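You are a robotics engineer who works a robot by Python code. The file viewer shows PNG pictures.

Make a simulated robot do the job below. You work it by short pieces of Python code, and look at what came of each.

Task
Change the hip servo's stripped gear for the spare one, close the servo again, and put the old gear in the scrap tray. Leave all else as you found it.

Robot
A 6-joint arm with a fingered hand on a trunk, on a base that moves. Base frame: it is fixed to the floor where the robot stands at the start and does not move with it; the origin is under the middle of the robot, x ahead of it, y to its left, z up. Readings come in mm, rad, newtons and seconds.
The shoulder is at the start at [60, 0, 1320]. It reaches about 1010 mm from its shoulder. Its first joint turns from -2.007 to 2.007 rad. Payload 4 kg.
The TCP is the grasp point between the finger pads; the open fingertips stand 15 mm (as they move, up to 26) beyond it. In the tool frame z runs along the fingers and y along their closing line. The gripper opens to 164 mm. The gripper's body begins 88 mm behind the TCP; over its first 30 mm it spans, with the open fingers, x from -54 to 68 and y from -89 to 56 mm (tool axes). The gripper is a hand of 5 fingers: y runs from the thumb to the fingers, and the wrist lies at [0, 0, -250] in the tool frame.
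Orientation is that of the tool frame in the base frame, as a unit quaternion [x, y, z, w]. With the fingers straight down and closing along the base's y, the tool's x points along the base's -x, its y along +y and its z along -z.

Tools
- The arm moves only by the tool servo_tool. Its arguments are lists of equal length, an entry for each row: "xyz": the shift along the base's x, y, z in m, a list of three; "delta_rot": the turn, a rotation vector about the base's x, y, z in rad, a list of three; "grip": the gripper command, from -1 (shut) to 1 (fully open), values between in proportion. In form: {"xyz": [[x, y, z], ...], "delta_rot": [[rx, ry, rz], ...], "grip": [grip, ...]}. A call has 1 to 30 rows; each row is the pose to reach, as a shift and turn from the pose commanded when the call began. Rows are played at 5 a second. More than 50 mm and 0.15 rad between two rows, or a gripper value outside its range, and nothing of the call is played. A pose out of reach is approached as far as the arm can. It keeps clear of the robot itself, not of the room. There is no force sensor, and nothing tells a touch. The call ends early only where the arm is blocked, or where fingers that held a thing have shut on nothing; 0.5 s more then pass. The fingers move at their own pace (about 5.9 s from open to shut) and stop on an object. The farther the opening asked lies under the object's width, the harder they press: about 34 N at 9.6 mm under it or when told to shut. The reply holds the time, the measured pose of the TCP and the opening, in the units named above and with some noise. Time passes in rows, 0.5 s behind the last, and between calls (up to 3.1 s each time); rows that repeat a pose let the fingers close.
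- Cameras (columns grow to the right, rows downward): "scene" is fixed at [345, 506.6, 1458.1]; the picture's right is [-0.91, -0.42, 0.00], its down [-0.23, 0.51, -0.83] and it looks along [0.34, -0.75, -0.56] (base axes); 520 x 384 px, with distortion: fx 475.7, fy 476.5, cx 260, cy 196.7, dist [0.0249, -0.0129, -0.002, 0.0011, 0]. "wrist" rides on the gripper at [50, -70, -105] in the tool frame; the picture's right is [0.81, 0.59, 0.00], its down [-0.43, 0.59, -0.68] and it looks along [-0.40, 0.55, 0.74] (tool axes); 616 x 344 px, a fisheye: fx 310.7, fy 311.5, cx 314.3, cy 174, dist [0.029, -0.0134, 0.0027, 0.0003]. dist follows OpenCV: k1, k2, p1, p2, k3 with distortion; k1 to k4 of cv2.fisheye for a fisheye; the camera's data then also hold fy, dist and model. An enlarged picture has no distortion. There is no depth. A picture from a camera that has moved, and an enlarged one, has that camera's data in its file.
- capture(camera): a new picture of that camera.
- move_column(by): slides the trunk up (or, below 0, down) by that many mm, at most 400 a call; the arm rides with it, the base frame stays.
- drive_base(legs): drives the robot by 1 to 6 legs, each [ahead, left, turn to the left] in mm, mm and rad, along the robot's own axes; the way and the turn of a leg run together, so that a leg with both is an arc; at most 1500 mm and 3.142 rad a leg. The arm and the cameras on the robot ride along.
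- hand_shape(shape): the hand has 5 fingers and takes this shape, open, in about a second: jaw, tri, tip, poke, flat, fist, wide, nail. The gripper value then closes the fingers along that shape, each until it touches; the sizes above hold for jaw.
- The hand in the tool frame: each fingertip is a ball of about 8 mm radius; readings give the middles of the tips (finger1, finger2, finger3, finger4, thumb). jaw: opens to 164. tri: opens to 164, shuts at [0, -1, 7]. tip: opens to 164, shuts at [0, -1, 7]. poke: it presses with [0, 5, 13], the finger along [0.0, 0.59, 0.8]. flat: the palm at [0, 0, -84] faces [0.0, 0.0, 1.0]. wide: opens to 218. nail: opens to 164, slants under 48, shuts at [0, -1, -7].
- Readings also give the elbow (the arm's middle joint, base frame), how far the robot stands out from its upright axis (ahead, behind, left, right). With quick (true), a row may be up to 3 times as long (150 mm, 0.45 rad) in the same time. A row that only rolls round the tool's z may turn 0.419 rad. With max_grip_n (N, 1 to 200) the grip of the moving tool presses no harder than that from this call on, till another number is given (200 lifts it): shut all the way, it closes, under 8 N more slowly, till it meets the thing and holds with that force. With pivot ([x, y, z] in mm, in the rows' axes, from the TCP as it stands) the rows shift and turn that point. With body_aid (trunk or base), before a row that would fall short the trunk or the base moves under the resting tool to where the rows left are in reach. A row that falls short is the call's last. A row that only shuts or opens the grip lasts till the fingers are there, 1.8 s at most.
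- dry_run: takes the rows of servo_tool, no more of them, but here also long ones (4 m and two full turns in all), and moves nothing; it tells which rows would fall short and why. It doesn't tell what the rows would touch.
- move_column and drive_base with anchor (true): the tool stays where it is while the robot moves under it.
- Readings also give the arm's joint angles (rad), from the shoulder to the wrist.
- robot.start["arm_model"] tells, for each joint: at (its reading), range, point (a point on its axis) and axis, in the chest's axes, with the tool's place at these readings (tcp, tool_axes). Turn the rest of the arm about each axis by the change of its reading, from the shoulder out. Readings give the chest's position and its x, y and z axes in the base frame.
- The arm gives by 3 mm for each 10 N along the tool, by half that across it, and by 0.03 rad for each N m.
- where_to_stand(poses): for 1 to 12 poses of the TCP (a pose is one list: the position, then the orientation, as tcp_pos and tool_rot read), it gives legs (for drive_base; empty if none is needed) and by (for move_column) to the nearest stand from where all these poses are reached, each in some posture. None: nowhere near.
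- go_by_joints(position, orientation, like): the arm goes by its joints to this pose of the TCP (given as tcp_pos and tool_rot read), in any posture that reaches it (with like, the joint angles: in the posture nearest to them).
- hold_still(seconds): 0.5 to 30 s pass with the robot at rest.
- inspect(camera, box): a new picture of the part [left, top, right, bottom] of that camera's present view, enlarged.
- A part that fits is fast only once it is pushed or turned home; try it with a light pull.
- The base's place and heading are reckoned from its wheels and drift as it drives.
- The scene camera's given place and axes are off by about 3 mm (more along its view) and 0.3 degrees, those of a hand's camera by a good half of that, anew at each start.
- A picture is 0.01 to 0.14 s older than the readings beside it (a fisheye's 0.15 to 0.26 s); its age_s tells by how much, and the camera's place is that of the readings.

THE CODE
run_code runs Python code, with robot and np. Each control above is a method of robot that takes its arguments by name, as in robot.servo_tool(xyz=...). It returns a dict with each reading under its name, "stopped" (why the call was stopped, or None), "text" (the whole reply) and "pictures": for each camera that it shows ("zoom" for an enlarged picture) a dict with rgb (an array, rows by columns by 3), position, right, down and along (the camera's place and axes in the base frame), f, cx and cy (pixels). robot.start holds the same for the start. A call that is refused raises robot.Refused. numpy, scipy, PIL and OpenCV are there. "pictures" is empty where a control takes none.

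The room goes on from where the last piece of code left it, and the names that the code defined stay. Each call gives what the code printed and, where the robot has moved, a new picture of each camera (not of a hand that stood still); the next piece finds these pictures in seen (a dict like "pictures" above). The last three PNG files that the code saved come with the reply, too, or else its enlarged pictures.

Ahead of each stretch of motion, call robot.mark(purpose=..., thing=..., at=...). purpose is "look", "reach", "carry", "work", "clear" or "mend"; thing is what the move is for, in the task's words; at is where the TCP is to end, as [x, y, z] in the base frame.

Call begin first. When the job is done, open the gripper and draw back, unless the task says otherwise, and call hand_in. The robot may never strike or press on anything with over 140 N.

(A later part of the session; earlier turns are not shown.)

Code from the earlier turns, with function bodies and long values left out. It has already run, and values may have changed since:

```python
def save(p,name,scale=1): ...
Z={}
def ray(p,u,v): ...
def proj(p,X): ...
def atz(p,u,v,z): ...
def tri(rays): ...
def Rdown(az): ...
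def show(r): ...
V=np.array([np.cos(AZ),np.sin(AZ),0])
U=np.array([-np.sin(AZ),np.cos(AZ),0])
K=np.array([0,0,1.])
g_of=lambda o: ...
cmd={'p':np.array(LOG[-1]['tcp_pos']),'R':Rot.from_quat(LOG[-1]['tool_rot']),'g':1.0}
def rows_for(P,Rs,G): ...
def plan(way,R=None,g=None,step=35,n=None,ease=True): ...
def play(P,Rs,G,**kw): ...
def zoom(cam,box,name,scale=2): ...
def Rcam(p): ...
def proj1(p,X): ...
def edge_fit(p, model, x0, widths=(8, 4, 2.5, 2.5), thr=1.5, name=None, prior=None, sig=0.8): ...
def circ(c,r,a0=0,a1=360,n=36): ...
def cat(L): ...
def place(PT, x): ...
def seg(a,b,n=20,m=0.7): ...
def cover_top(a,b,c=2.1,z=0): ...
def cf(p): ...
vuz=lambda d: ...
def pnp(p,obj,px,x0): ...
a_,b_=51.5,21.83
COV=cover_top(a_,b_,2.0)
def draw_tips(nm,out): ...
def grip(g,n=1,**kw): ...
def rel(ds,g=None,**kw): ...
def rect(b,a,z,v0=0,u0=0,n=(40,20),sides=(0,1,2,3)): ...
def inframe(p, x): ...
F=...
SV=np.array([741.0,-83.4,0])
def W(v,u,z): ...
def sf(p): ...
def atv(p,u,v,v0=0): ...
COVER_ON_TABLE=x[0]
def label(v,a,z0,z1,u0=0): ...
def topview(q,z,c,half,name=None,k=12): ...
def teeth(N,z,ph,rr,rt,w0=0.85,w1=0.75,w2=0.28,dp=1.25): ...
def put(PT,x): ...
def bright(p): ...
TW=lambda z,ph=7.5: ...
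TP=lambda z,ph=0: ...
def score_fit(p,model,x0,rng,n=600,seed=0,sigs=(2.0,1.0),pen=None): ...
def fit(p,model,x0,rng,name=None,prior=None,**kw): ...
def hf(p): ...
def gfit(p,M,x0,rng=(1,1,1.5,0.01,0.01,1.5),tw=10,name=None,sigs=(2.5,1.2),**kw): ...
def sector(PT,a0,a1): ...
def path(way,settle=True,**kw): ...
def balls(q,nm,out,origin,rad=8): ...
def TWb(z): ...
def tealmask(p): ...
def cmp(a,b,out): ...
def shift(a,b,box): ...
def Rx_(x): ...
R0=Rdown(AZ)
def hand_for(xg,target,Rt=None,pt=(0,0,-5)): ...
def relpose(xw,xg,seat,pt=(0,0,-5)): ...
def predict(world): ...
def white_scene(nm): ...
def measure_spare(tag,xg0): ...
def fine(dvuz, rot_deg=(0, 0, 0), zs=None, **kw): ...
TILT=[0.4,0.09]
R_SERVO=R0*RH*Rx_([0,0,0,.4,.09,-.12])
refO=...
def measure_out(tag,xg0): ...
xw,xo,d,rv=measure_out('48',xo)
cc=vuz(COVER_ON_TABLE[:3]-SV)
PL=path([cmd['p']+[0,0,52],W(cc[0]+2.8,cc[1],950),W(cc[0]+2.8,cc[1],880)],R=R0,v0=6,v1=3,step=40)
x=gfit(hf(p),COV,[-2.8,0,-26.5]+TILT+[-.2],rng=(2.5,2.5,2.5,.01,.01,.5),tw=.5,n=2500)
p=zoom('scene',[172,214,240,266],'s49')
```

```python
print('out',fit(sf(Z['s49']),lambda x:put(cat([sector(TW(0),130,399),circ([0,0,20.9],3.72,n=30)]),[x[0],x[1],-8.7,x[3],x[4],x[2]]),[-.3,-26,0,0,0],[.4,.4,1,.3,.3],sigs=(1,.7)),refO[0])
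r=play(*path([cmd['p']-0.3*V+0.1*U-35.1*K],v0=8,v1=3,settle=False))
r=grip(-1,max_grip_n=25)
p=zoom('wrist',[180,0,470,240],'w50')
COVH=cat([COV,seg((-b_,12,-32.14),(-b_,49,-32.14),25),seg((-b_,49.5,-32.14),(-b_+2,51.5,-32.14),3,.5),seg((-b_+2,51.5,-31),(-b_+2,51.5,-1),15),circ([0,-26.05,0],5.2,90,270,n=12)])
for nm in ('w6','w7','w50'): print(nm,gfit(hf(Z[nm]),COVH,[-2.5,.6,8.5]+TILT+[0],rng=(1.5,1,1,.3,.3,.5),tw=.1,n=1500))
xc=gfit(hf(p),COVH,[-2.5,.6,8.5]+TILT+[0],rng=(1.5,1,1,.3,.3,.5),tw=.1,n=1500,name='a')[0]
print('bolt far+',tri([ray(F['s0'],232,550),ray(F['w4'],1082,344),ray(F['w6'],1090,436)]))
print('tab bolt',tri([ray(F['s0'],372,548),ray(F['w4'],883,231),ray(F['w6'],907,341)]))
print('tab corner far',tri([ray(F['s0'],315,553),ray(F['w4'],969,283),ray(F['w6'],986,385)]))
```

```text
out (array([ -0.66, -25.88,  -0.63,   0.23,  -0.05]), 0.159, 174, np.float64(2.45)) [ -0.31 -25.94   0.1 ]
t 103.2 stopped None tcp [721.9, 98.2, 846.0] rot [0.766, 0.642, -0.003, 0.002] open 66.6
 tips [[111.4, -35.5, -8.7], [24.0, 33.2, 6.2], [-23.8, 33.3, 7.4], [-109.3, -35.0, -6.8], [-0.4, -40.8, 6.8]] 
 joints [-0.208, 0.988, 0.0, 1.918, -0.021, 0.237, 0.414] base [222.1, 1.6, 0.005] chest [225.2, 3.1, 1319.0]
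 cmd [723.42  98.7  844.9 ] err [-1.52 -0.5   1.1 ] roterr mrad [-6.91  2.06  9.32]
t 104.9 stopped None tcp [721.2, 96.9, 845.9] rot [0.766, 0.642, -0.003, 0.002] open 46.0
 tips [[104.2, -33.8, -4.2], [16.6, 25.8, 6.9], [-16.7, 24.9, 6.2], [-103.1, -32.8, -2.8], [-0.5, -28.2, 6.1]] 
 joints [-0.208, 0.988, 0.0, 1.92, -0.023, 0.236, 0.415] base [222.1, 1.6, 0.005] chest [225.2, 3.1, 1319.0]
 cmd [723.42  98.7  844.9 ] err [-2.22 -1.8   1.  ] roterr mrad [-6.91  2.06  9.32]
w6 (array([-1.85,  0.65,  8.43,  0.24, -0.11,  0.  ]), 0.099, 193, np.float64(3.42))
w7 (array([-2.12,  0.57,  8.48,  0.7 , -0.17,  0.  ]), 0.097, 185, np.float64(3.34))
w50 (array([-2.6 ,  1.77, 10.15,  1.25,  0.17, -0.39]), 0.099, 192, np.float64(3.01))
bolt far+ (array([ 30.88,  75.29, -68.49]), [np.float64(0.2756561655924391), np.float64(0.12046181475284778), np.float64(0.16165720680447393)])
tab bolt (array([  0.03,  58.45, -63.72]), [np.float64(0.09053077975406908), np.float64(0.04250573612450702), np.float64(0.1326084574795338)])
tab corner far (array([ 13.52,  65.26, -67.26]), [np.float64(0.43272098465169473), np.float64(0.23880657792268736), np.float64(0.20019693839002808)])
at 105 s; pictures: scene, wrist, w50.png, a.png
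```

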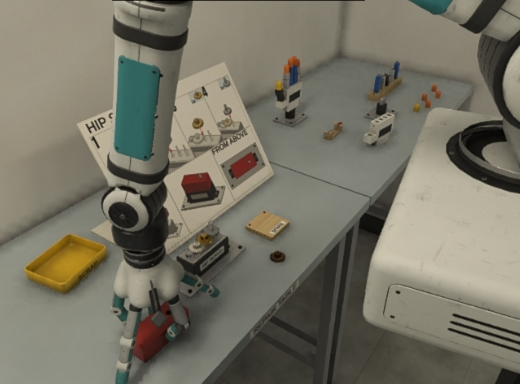

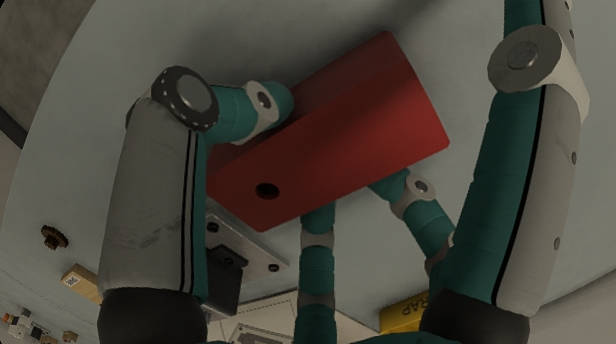

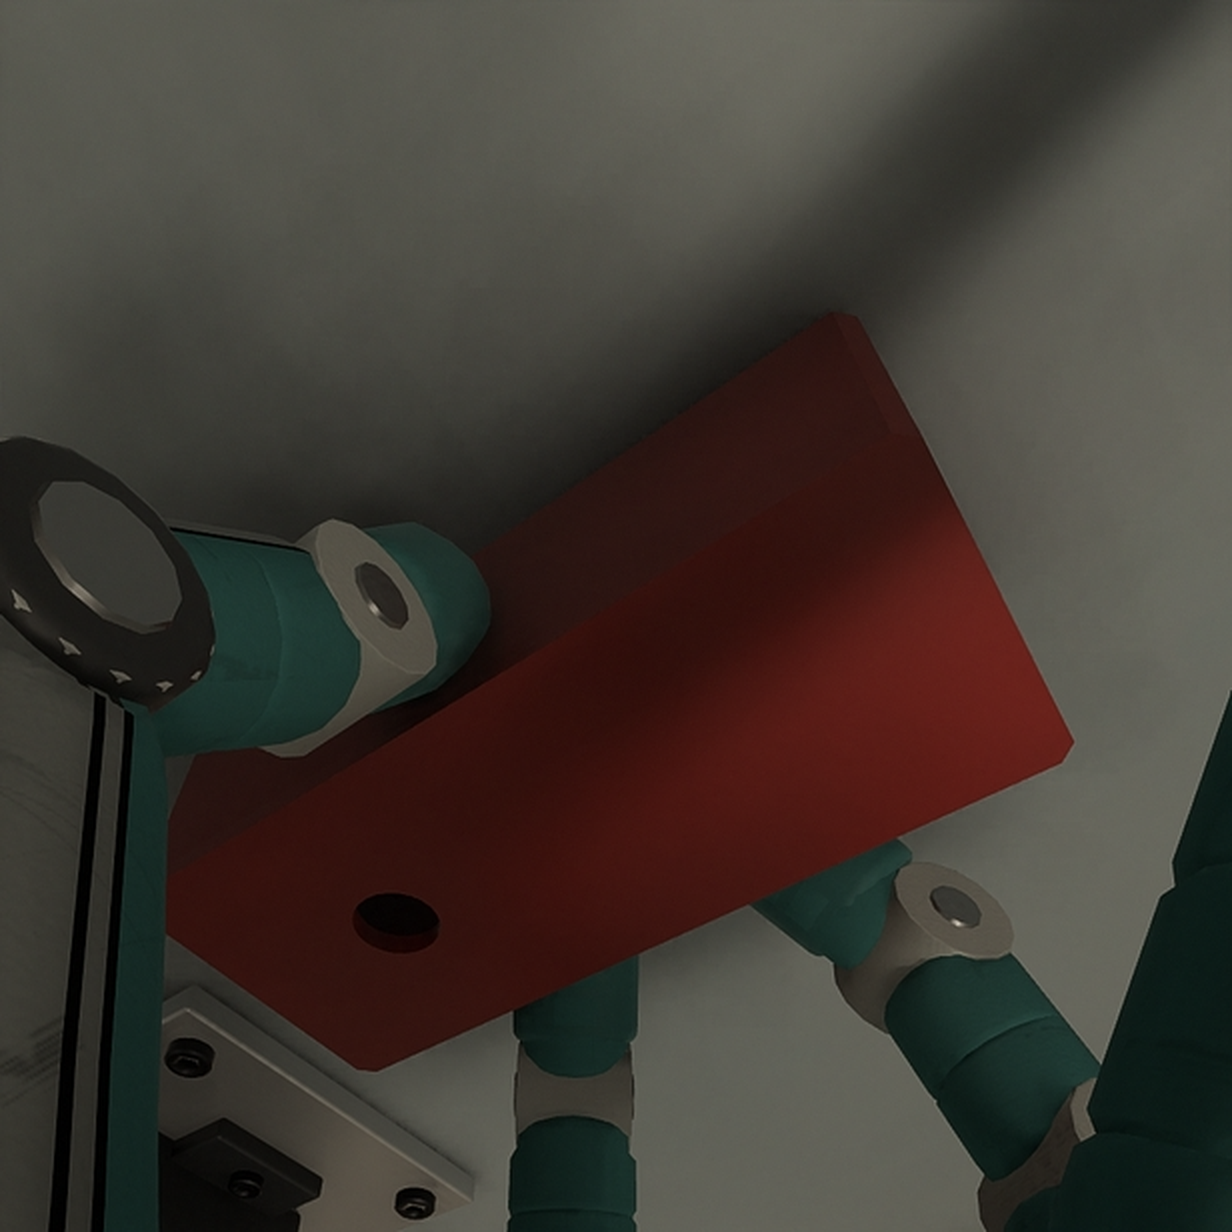

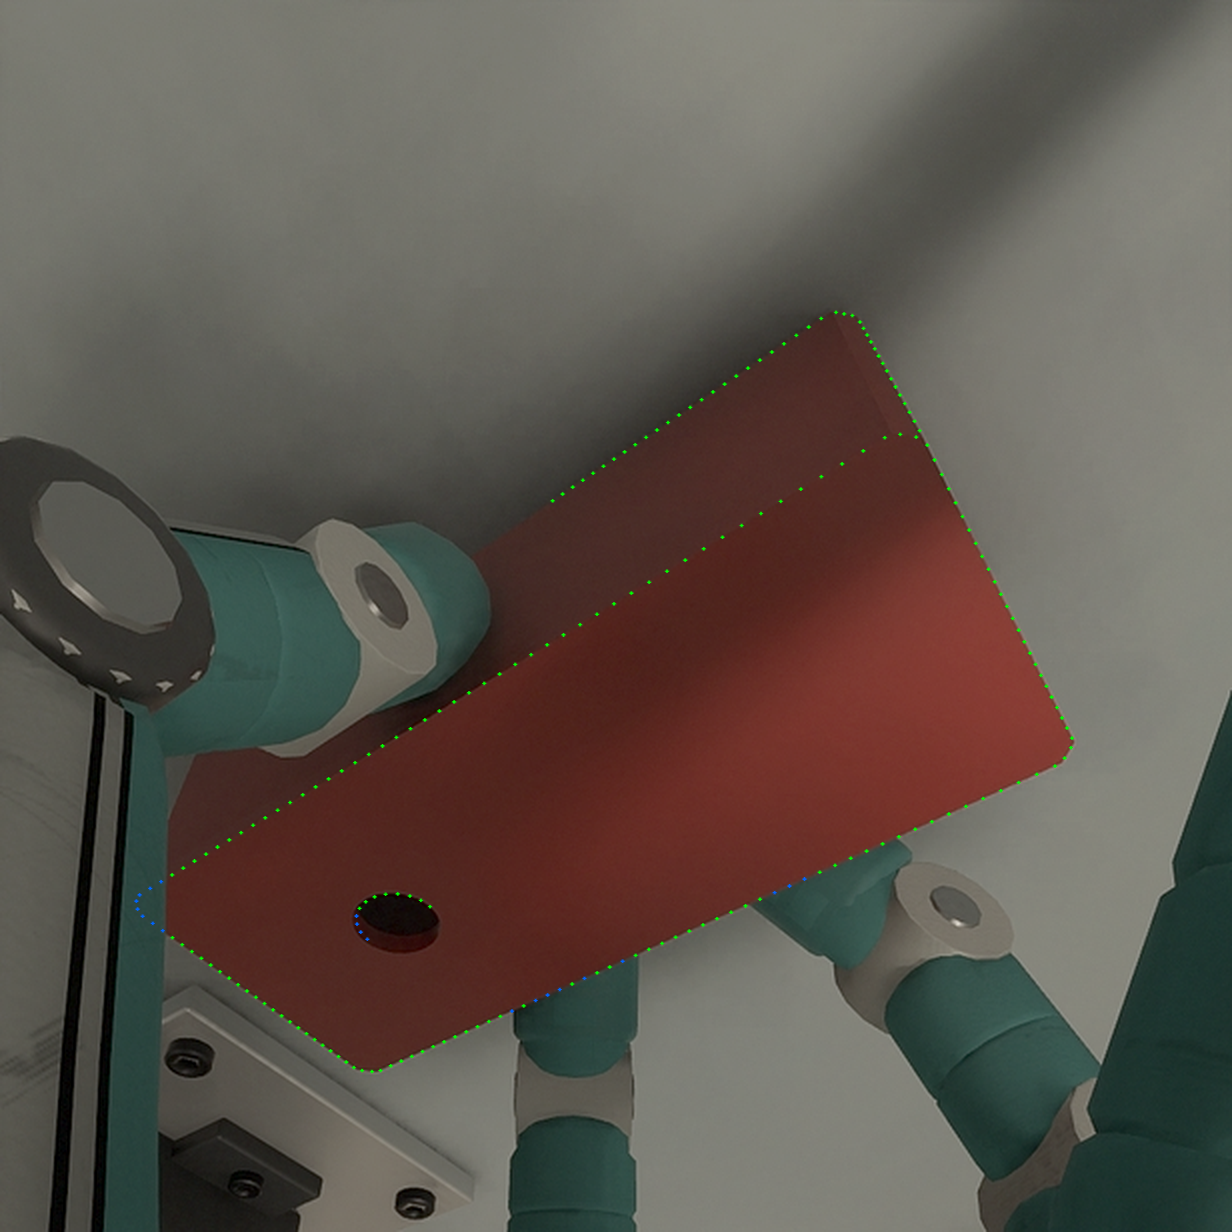

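```python
def inobj(p,x):
    Ri=Rx_(x).inv();q=dict(p);q.update(position=Ri.apply(np.array(p['position'])-np.array(x[:3])),right=Ri.apply(np.array(p['right'])),down=Ri.apply(np.array(p['down'])),along=Ri.apply(np.array(p['along'])));return q
x6=np.array([-1.85,0.65,8.43,0.24,-0.11,0.]);q6=inobj(hf(Z['w6']),x6)
feats={'labT':(lambda t:seg((-21.9,-30,t),(-21.9,33,t),30),-42.2),'labB':(lambda t:seg((-21.9,-30,t),(-21.9,33,t),30),-58.1),'labE':(lambda t:seg((-21.9,t,-43),(-21.9,t,-57),12),34.6),
'body':(lambda t:seg((t,-35,-72),(t,48,-72),30),-21.7),'plE':(lambda t:seg((-36,t,-73),(37,t,-73),30),83.9),'plF':(lambda t:seg((t,56,-73),(t,81,-73),16),39.8),
'tabE':(lambda t:seg((-11,t,-67.3),(12,t,-67.3),14),65.3),'tabF':(lambda t:seg((t,55,-67.3),(t,64,-67.3),8),13.7),'bolt':(lambda t:circ([30.9,75.3,-69],t,-70,70,n=12),4.5)}
L=[]
for k,(f,t0) in feats.items():
    ts=[edge_fit(bright(q),lambda x:f(x[0]),[t0],widths=(3,2,1.5))[0][0] for q in (q6,F['w4'])];print(k,np.array(ts));L.append(f(ts[0]))
SERVO=cat(L)
s6=gfit(hf(Z['w6']),SERVO,x6,rng=(.3,.3,.3,.01,.01,.1),tw=3);print('w6',s6)
print('w7',gfit(hf(Z['w7']),SERVO,x6+[-1,0,-57,0,0,0],rng=(1.5,1.5,3,.01,.01,.1),tw=3,n=2000))
SERVO_W=W(-0.4,0.4,899.5)
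P1,R1=hand_for(xc,SERVO_W+R_SERVO.apply([0,0,29]),pt=(0,0,0));print(vuz(P1-SV),np.degrees((R1*R0.inv()).as_rotvec()))
PL=path([cmd['p']+[0,0,125],P1+[0,0,50],P1+[0,0,25],P1],R=R1,v0=6,v1=3,step=36,acc=10);print(np.array([vuz(p-SV) for p in PL[0]]))
```

```text
labT [-42.69 -42.25]
labB [-58.82 -57.99]
labE [34.58 34.69]
body [-21.38 -21.23]
plE [84.12 84.05]
plF [39.6  39.76]
tabE [65.49 65.48]
tabF [13.7  14.01]
bolt [3.86 4.24]
w6 (array([-1.91,  0.69,  8.5 ,  0.21, -0.17,  0.06]), 0.051, 160, np.float64(3.99))
w7 (array([ -2.42,   1.23, -47.59,   0.04,  -0.03,   0.01]), 0.069, 175, np.float64(4.69))
[  2.27  -1.71 918.38] [-0.85  0.07  0.27]
[[-50.78 175.76 853.37]
 [-50.78 175.76 866.75]
 [-50.78 175.74 885.05]
 [-50.44 174.6  908.21]
 [-48.6  168.44 935.43]
 [-42.06 146.59 958.28]
 [-32.26 113.8  967.72]
 [-22.06  79.68 969.06]
 [-12.67  48.26 968.03]
 [ -4.71  21.63 965.62]
 [  1.6    0.53 959.61]
 [  2.27  -1.71 942.41]
 [  2.27  -1.71 929.62]
 [  2.27  -1.71 922.37]
 [  2.27  -1.71 918.78]
 [  2.27  -1.71 918.43]
 [  2.27  -1.71 918.38]]
at 105 s; pictures: none, as the robot has not moved
```

```python
PL=[l+[l[-1]]*2 for l in PL]
robot.mark(purpose='carry',thing="hip servo's cover",at=(P1-29*K).tolist())
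r=play(*PL)
SEAT_C=Rx_(s6[0]).inv().apply(x6[:3]-s6[0][:3])
CSC=cat([seg((-b_,-48,-32.14),(-b_,49,-32.14),40),seg((-19,51.5,-32.14),(0,51.5,-32.14),12),seg((-b_,-49.5,-30),(-b_,-49.5,-18),8),seg((b_,-45,0),(b_,20,0),25),seg((-b_,15,0),(-b_,48,0),15),seg((-19,51.5,0),(-8,51.5,0),8)])
refC=fit(sf(Z['s0']),lambda x:put(CSC,[x[0],x[1],0,0,0,x[2]]),[0,0,0],[.3,.3,.2],sigs=(1,.7));print(refC)
def measure_cover(tag,xc0):
    zoom('wrist',[180,0,470,240],'w'+tag);zoom('scene',[160,195,260,295],'s'+tag);h=hf(Z['w'+tag])
    xs=gfit(h,SERVO,predict(SERVO_W),rng=(2,2,4,.01,.01,.3),tw=3,n=3000,name='a')
    xg=gfit(h,COVH,xc0,rng=(1,1,1.5,.5,.5,.5),tw=.1,n=1500)
    d,rv=relpose(xs[0],xg[0],SEAT_C,pt=(0,0,0));print(xs,'\n',xg,'\n top',d,'rot',rv,'hole',relpose(xs[0],xg[0],SEAT_C,pt=(0,-26,0))[0],'bottom',relpose(xs[0],xg[0],SEAT_C,pt=(0,0,-32))[0])
    now=fit(sf(Z['s'+tag]),lambda x:put(CSC,[x[0],x[1],d[2],rv[0],rv[1],x[2]]),[d[0],d[1],0],[1,1,.5],sigs=(1.5,.8));print(' scene',now[0]-refC[0],now[1:])
    return xs[0],xg[0],d,rv
xs_,xc,d,rv=measure_cover('51',xc)
```

```text
t 108.8 stopped None tcp [742.3, -87.1, 920.4] rot [0.767, 0.642, -0.007, 0.003] open 45.3
 tips [[89.1, -29.6, 5.6], [17.0, 23.9, 5.4], [-17.6, 23.8, 6.3], [-90.0, -29.2, 4.7], [-0.2, -28.5, 5.9]] 
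 joints [0.194, 0.813, 0.0, 1.955, -0.037, 0.375, 0.026] base [222.1, 1.6, 0.005] chest [225.2, 1.2, 1319.6]
 cmd [742.91 -85.5  918.38] err [-0.61 -1.6   2.02] roterr mrad [1.29 5.74 3.25]
(array([0.02, 0.  , 0.04]), 0.061, 108, np.float64(4.81))
(array([ -2.13,   3.96, -18.16,   0.77,  -0.28,  -0.3 ]), 0.043, 173, np.float64(4.46)) 
 (array([-3.9 ,  1.41,  9.92,  1.99, -0.73, -0.92]), 0.105, 181, np.float64(3.24)) 
 top [-1.68 -2.14 28.19] rot [ 1.23 -0.44 -0.63] hole [-1.96 -2.13 27.63] bottom [-1.42 -1.46 28.2 ]
 scene [-1.41 -2.41 -0.42] (0.279, 98, np.float64(3.06))
at 109 s; pictures: scene, wrist, w51.png, s51.png, a.png
```

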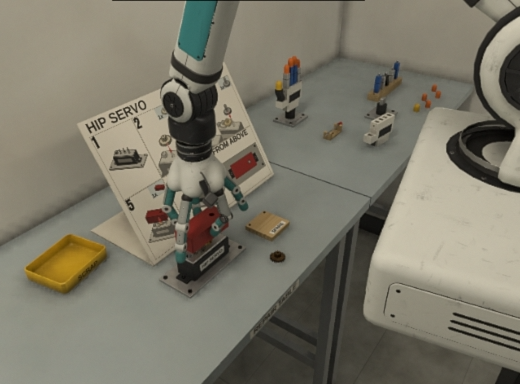

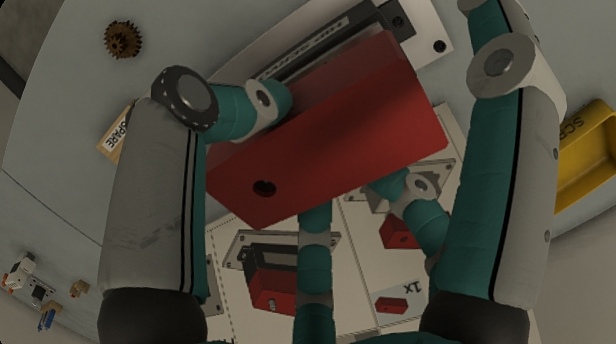

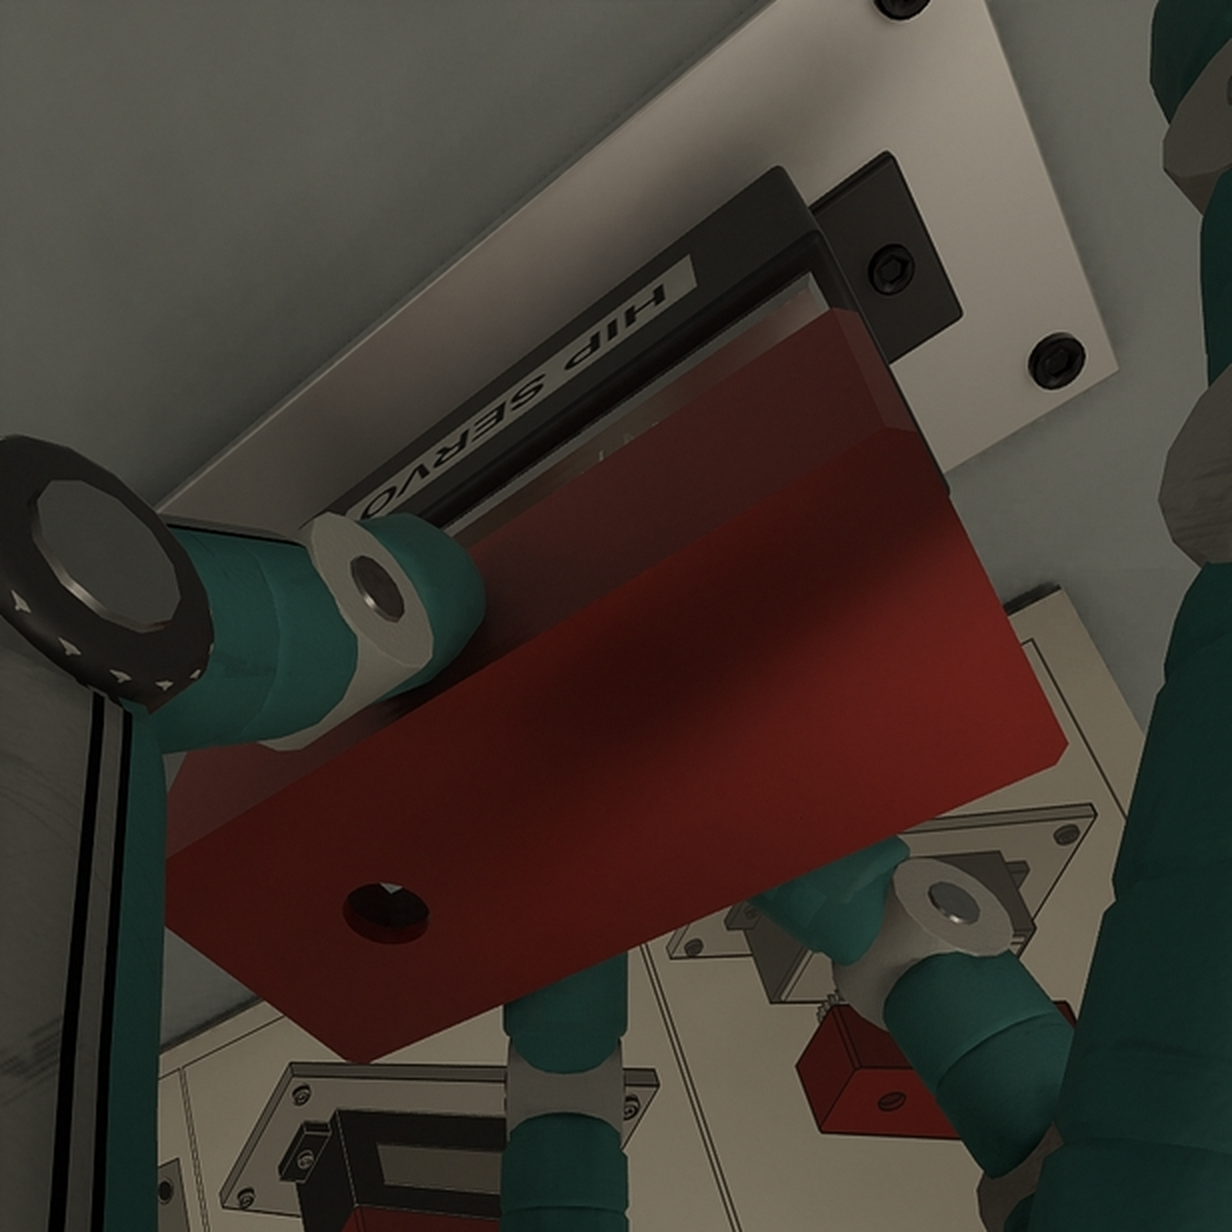

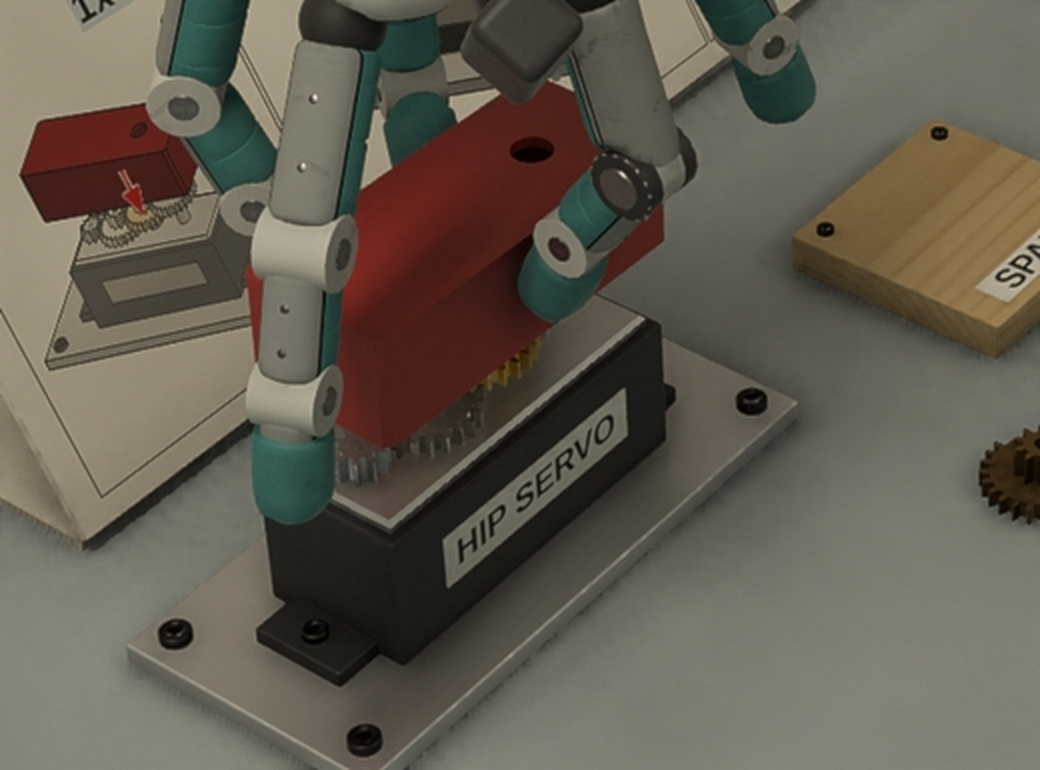

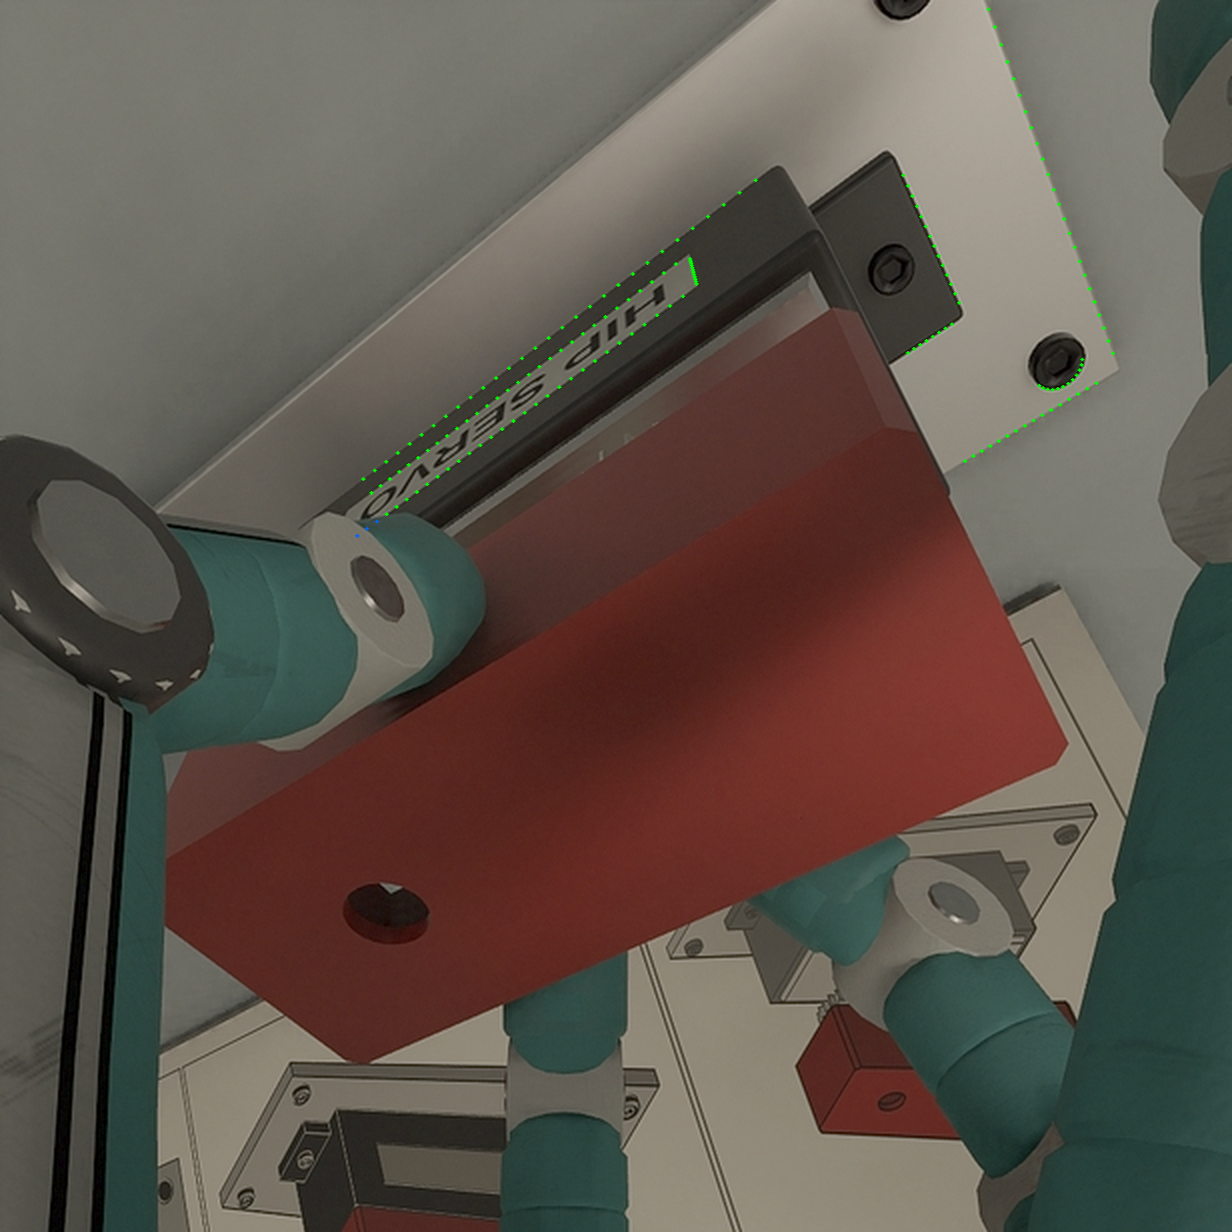

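```python
robot.mark(purpose="carry",thing="hip servo's cover",at=[744.7,-83.9,890.2])
r=fine((1.5,1.95),(-1.2,0.45,0.55),zs=[-0.8,-2.0,-3.0,-3.3,-3.35])
xs_,xc,d,rv=measure_cover('52',xc)
```

```text
t 109.9 stopped None tcp [744.1, -84.7, 916.0] rot [0.764, 0.645, -0.019, 0.008] open 45.3
 tips [[89.1, -29.6, 5.6], [17.8, 25.0, 4.4], [-17.6, 23.8, 6.3], [-90.0, -29.2, 4.7], [-0.2, -28.5, 5.9]] 
 joints [0.176, 0.827, 0.0, 1.939, -0.099, 0.387, 0.093] base [222.1, 1.6, 0.005] chest [225.3, 1.3, 1319.6]
 cmd [744.75 -83.86 915.03] err [-0.65 -0.84  0.97] roterr mrad [-2.64  6.26  1.98]
(array([ -3.33,   2.09, -14.49,   2.17,  -0.78,  -0.76]), 0.051, 172, np.float64(4.46)) 
 (array([-4.13,  1.54,  9.91,  1.96, -0.92, -0.6 ]), 0.107, 195, np.float64(3.44)) 
 top [-0.53  0.41 24.49] rot [-0.21 -0.14  0.16] hole [-0.45  0.41 24.58] bottom [-0.45  0.3  24.49]
 scene [-0.16  0.39  0.49] (0.238, 97, np.float64(2.91))
at 110 s; pictures: scene, wrist, w52.png, s52.png, a.png
```

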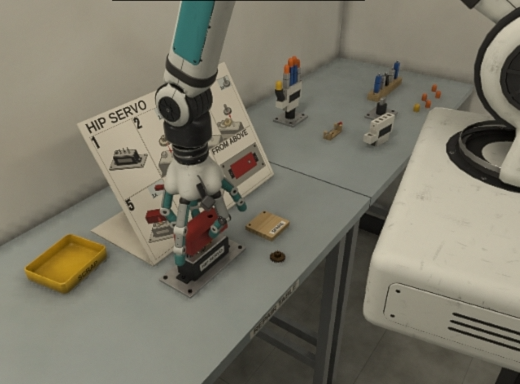

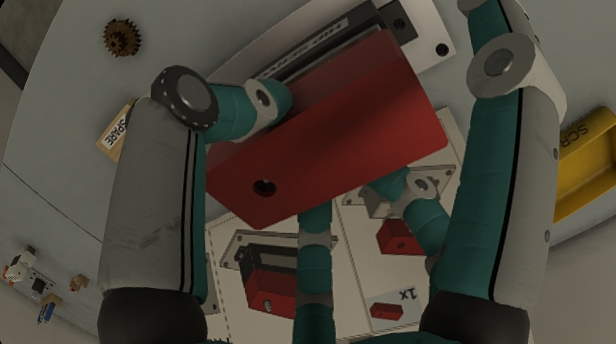

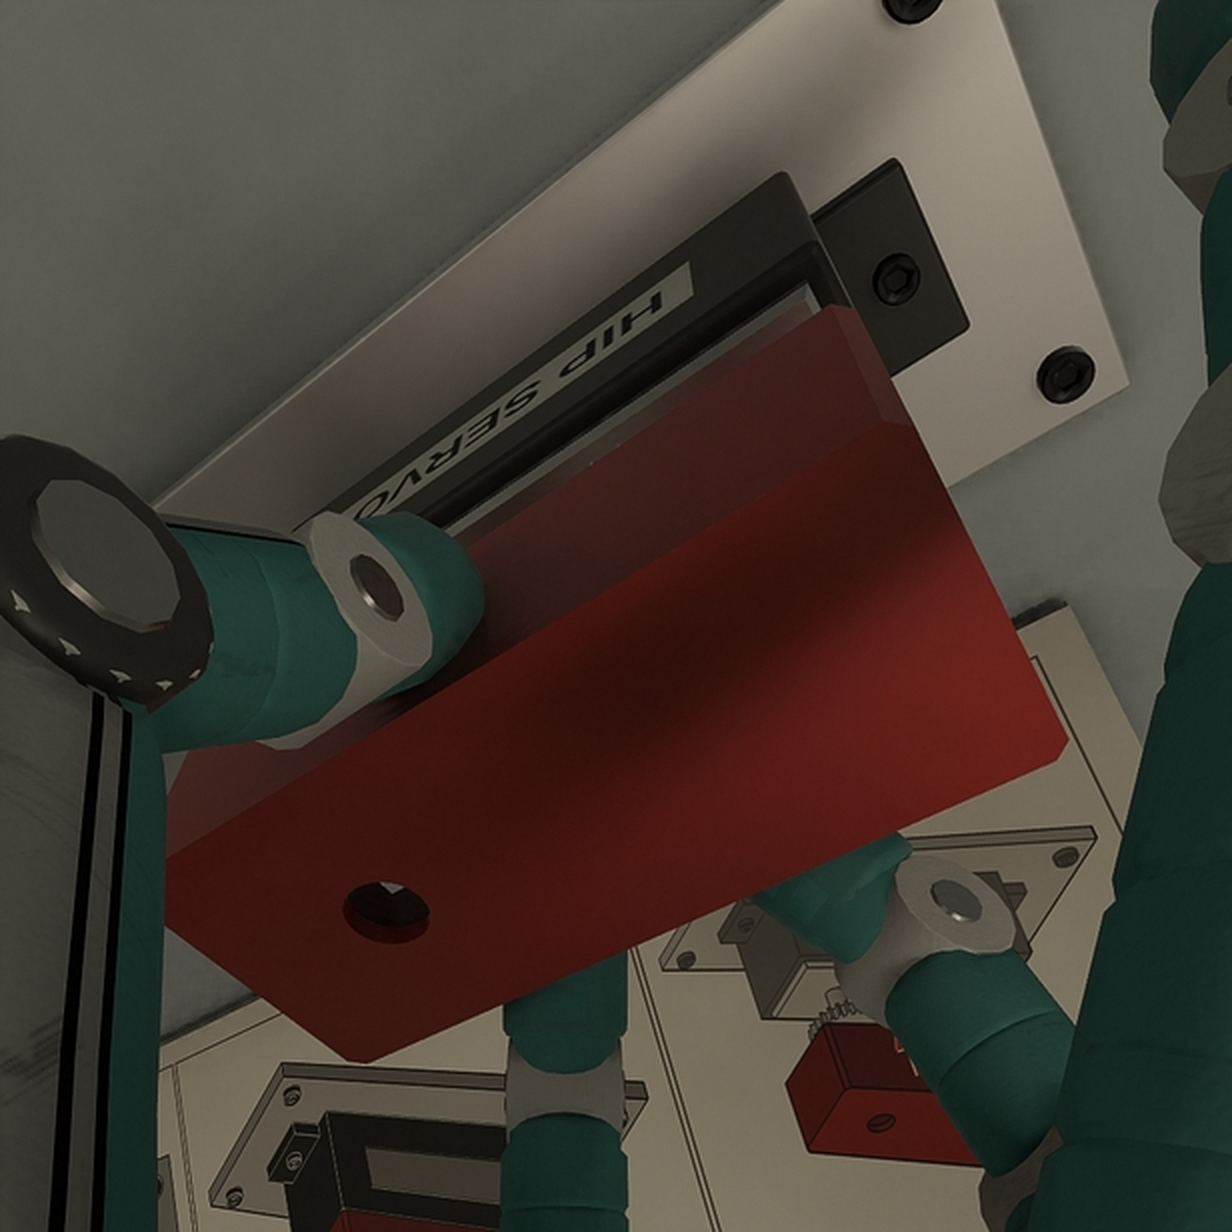

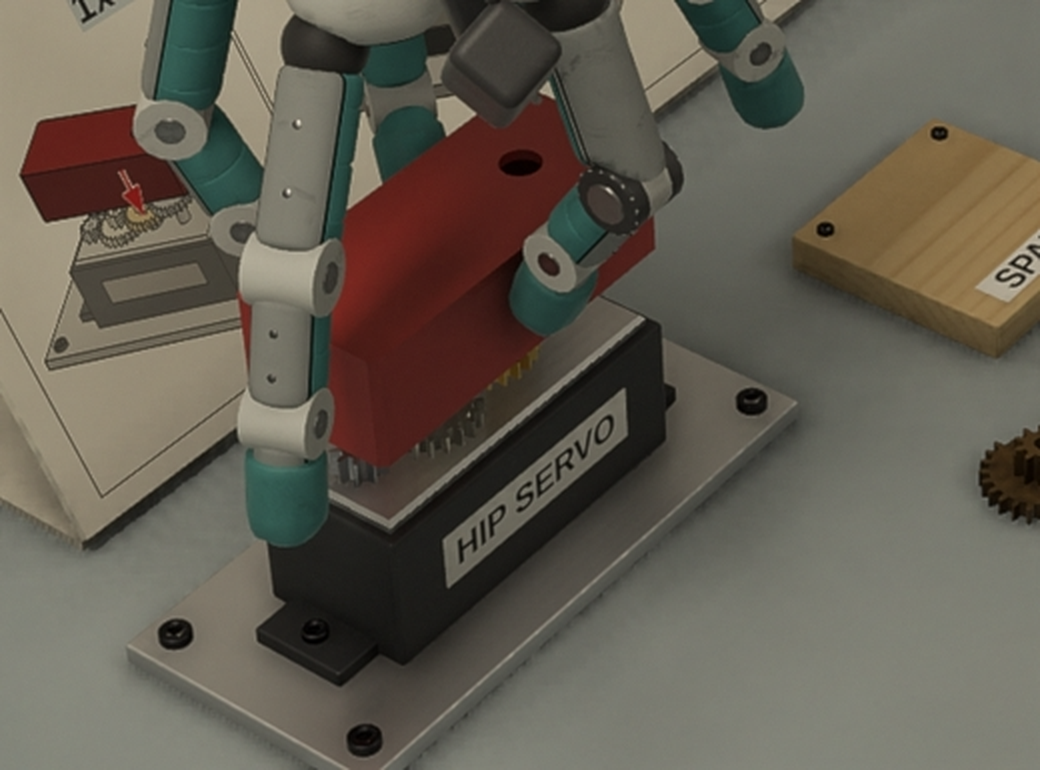

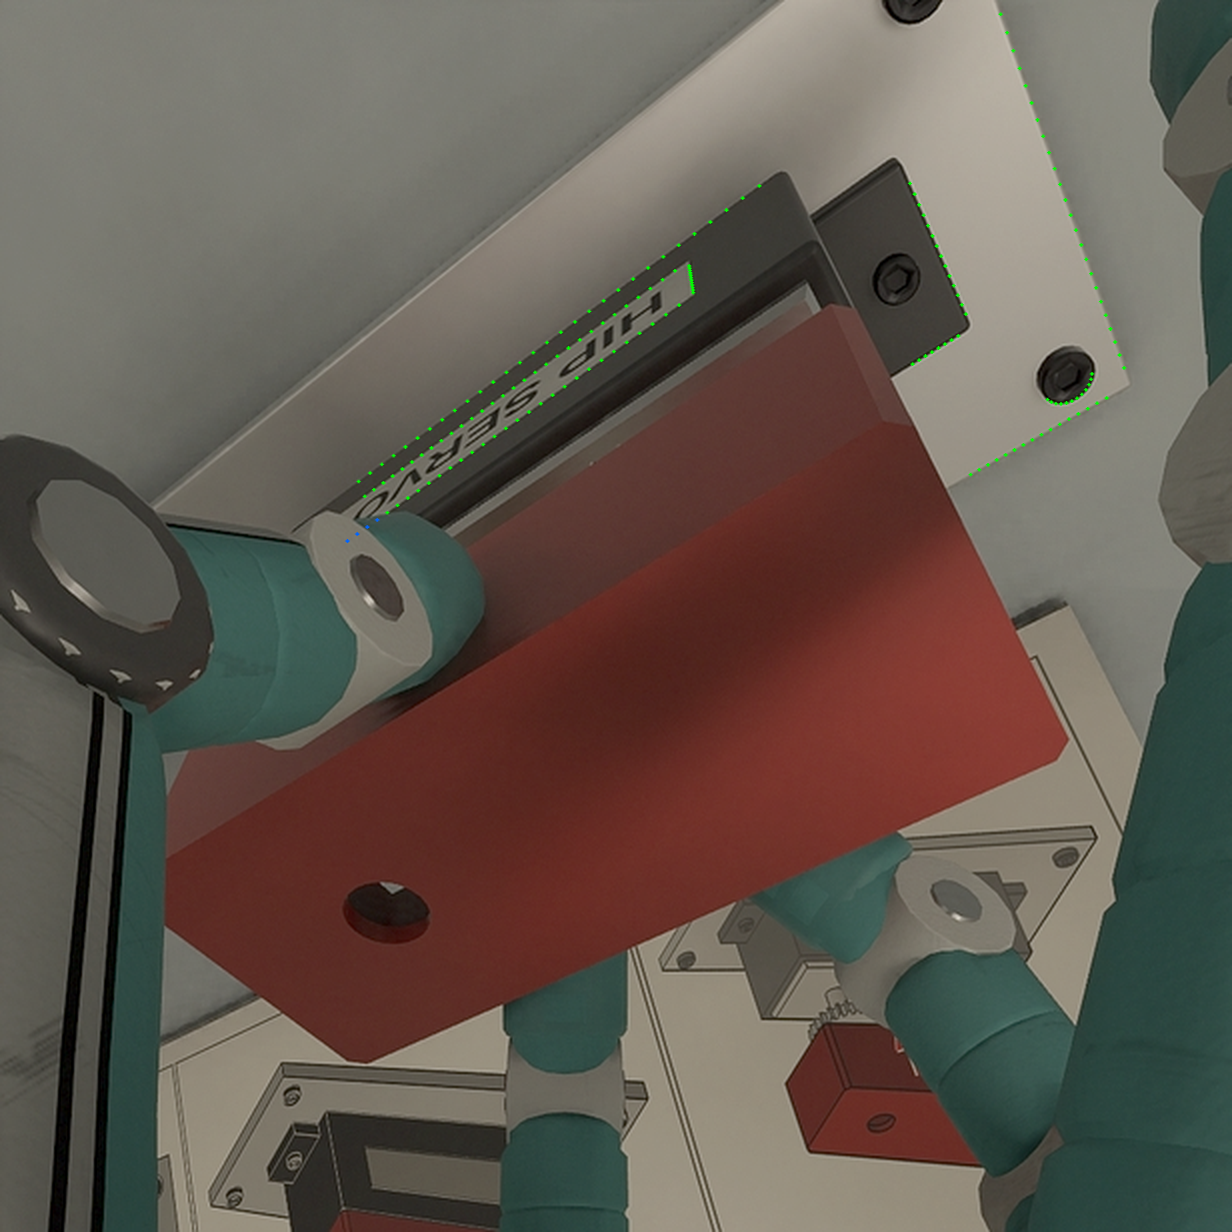

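```python
r=fine((0.25,-0.35),(0.15,0.1,-0.2),zs=[-1.5,-3.5,-5.5,-7.2,-8.2,-8.5,-8.55])
xs_,xc,d,rv=measure_cover('53',xc)
```

```text
t 111.4 stopped None tcp [742.9, -85.7, 907.4] rot [0.764, 0.645, -0.018, 0.008] open 45.5
 tips [[89.1, -29.6, 5.6], [17.8, 25.0, 4.4], [-17.1, 22.8, 4.9], [-90.0, -29.2, 4.7], [-0.1, -30.1, 7.3]] 
 joints [0.176, 0.85, 0.0, 1.93, -0.101, 0.374, 0.096] base [222.1, 1.6, 0.005] chest [225.3, 1.2, 1319.6]
 cmd [744.93 -84.25 906.48] err [-2.03 -1.45  0.92] roterr mrad [-4.24  3.5   5.49]
(array([-3.02,  1.2 , -6.36,  2.16, -0.73, -0.71]), 0.052, 173, np.float64(4.29)) 
 (array([-5.  ,  1.83, 10.34,  1.67, -0.94, -0.12]), 0.128, 196, np.float64(3.54)) 
 top [-1.83  1.27 16.76] rot [-0.49 -0.21  0.6 ] hole [-1.56  1.27 16.99] bottom [-1.71  1.   16.77]
 scene [-1.78  1.89  0.94] (0.4, 97, np.float64(2.65))
at 111 s; pictures: scene, wrist, w53.png, s53.png, a.png
```

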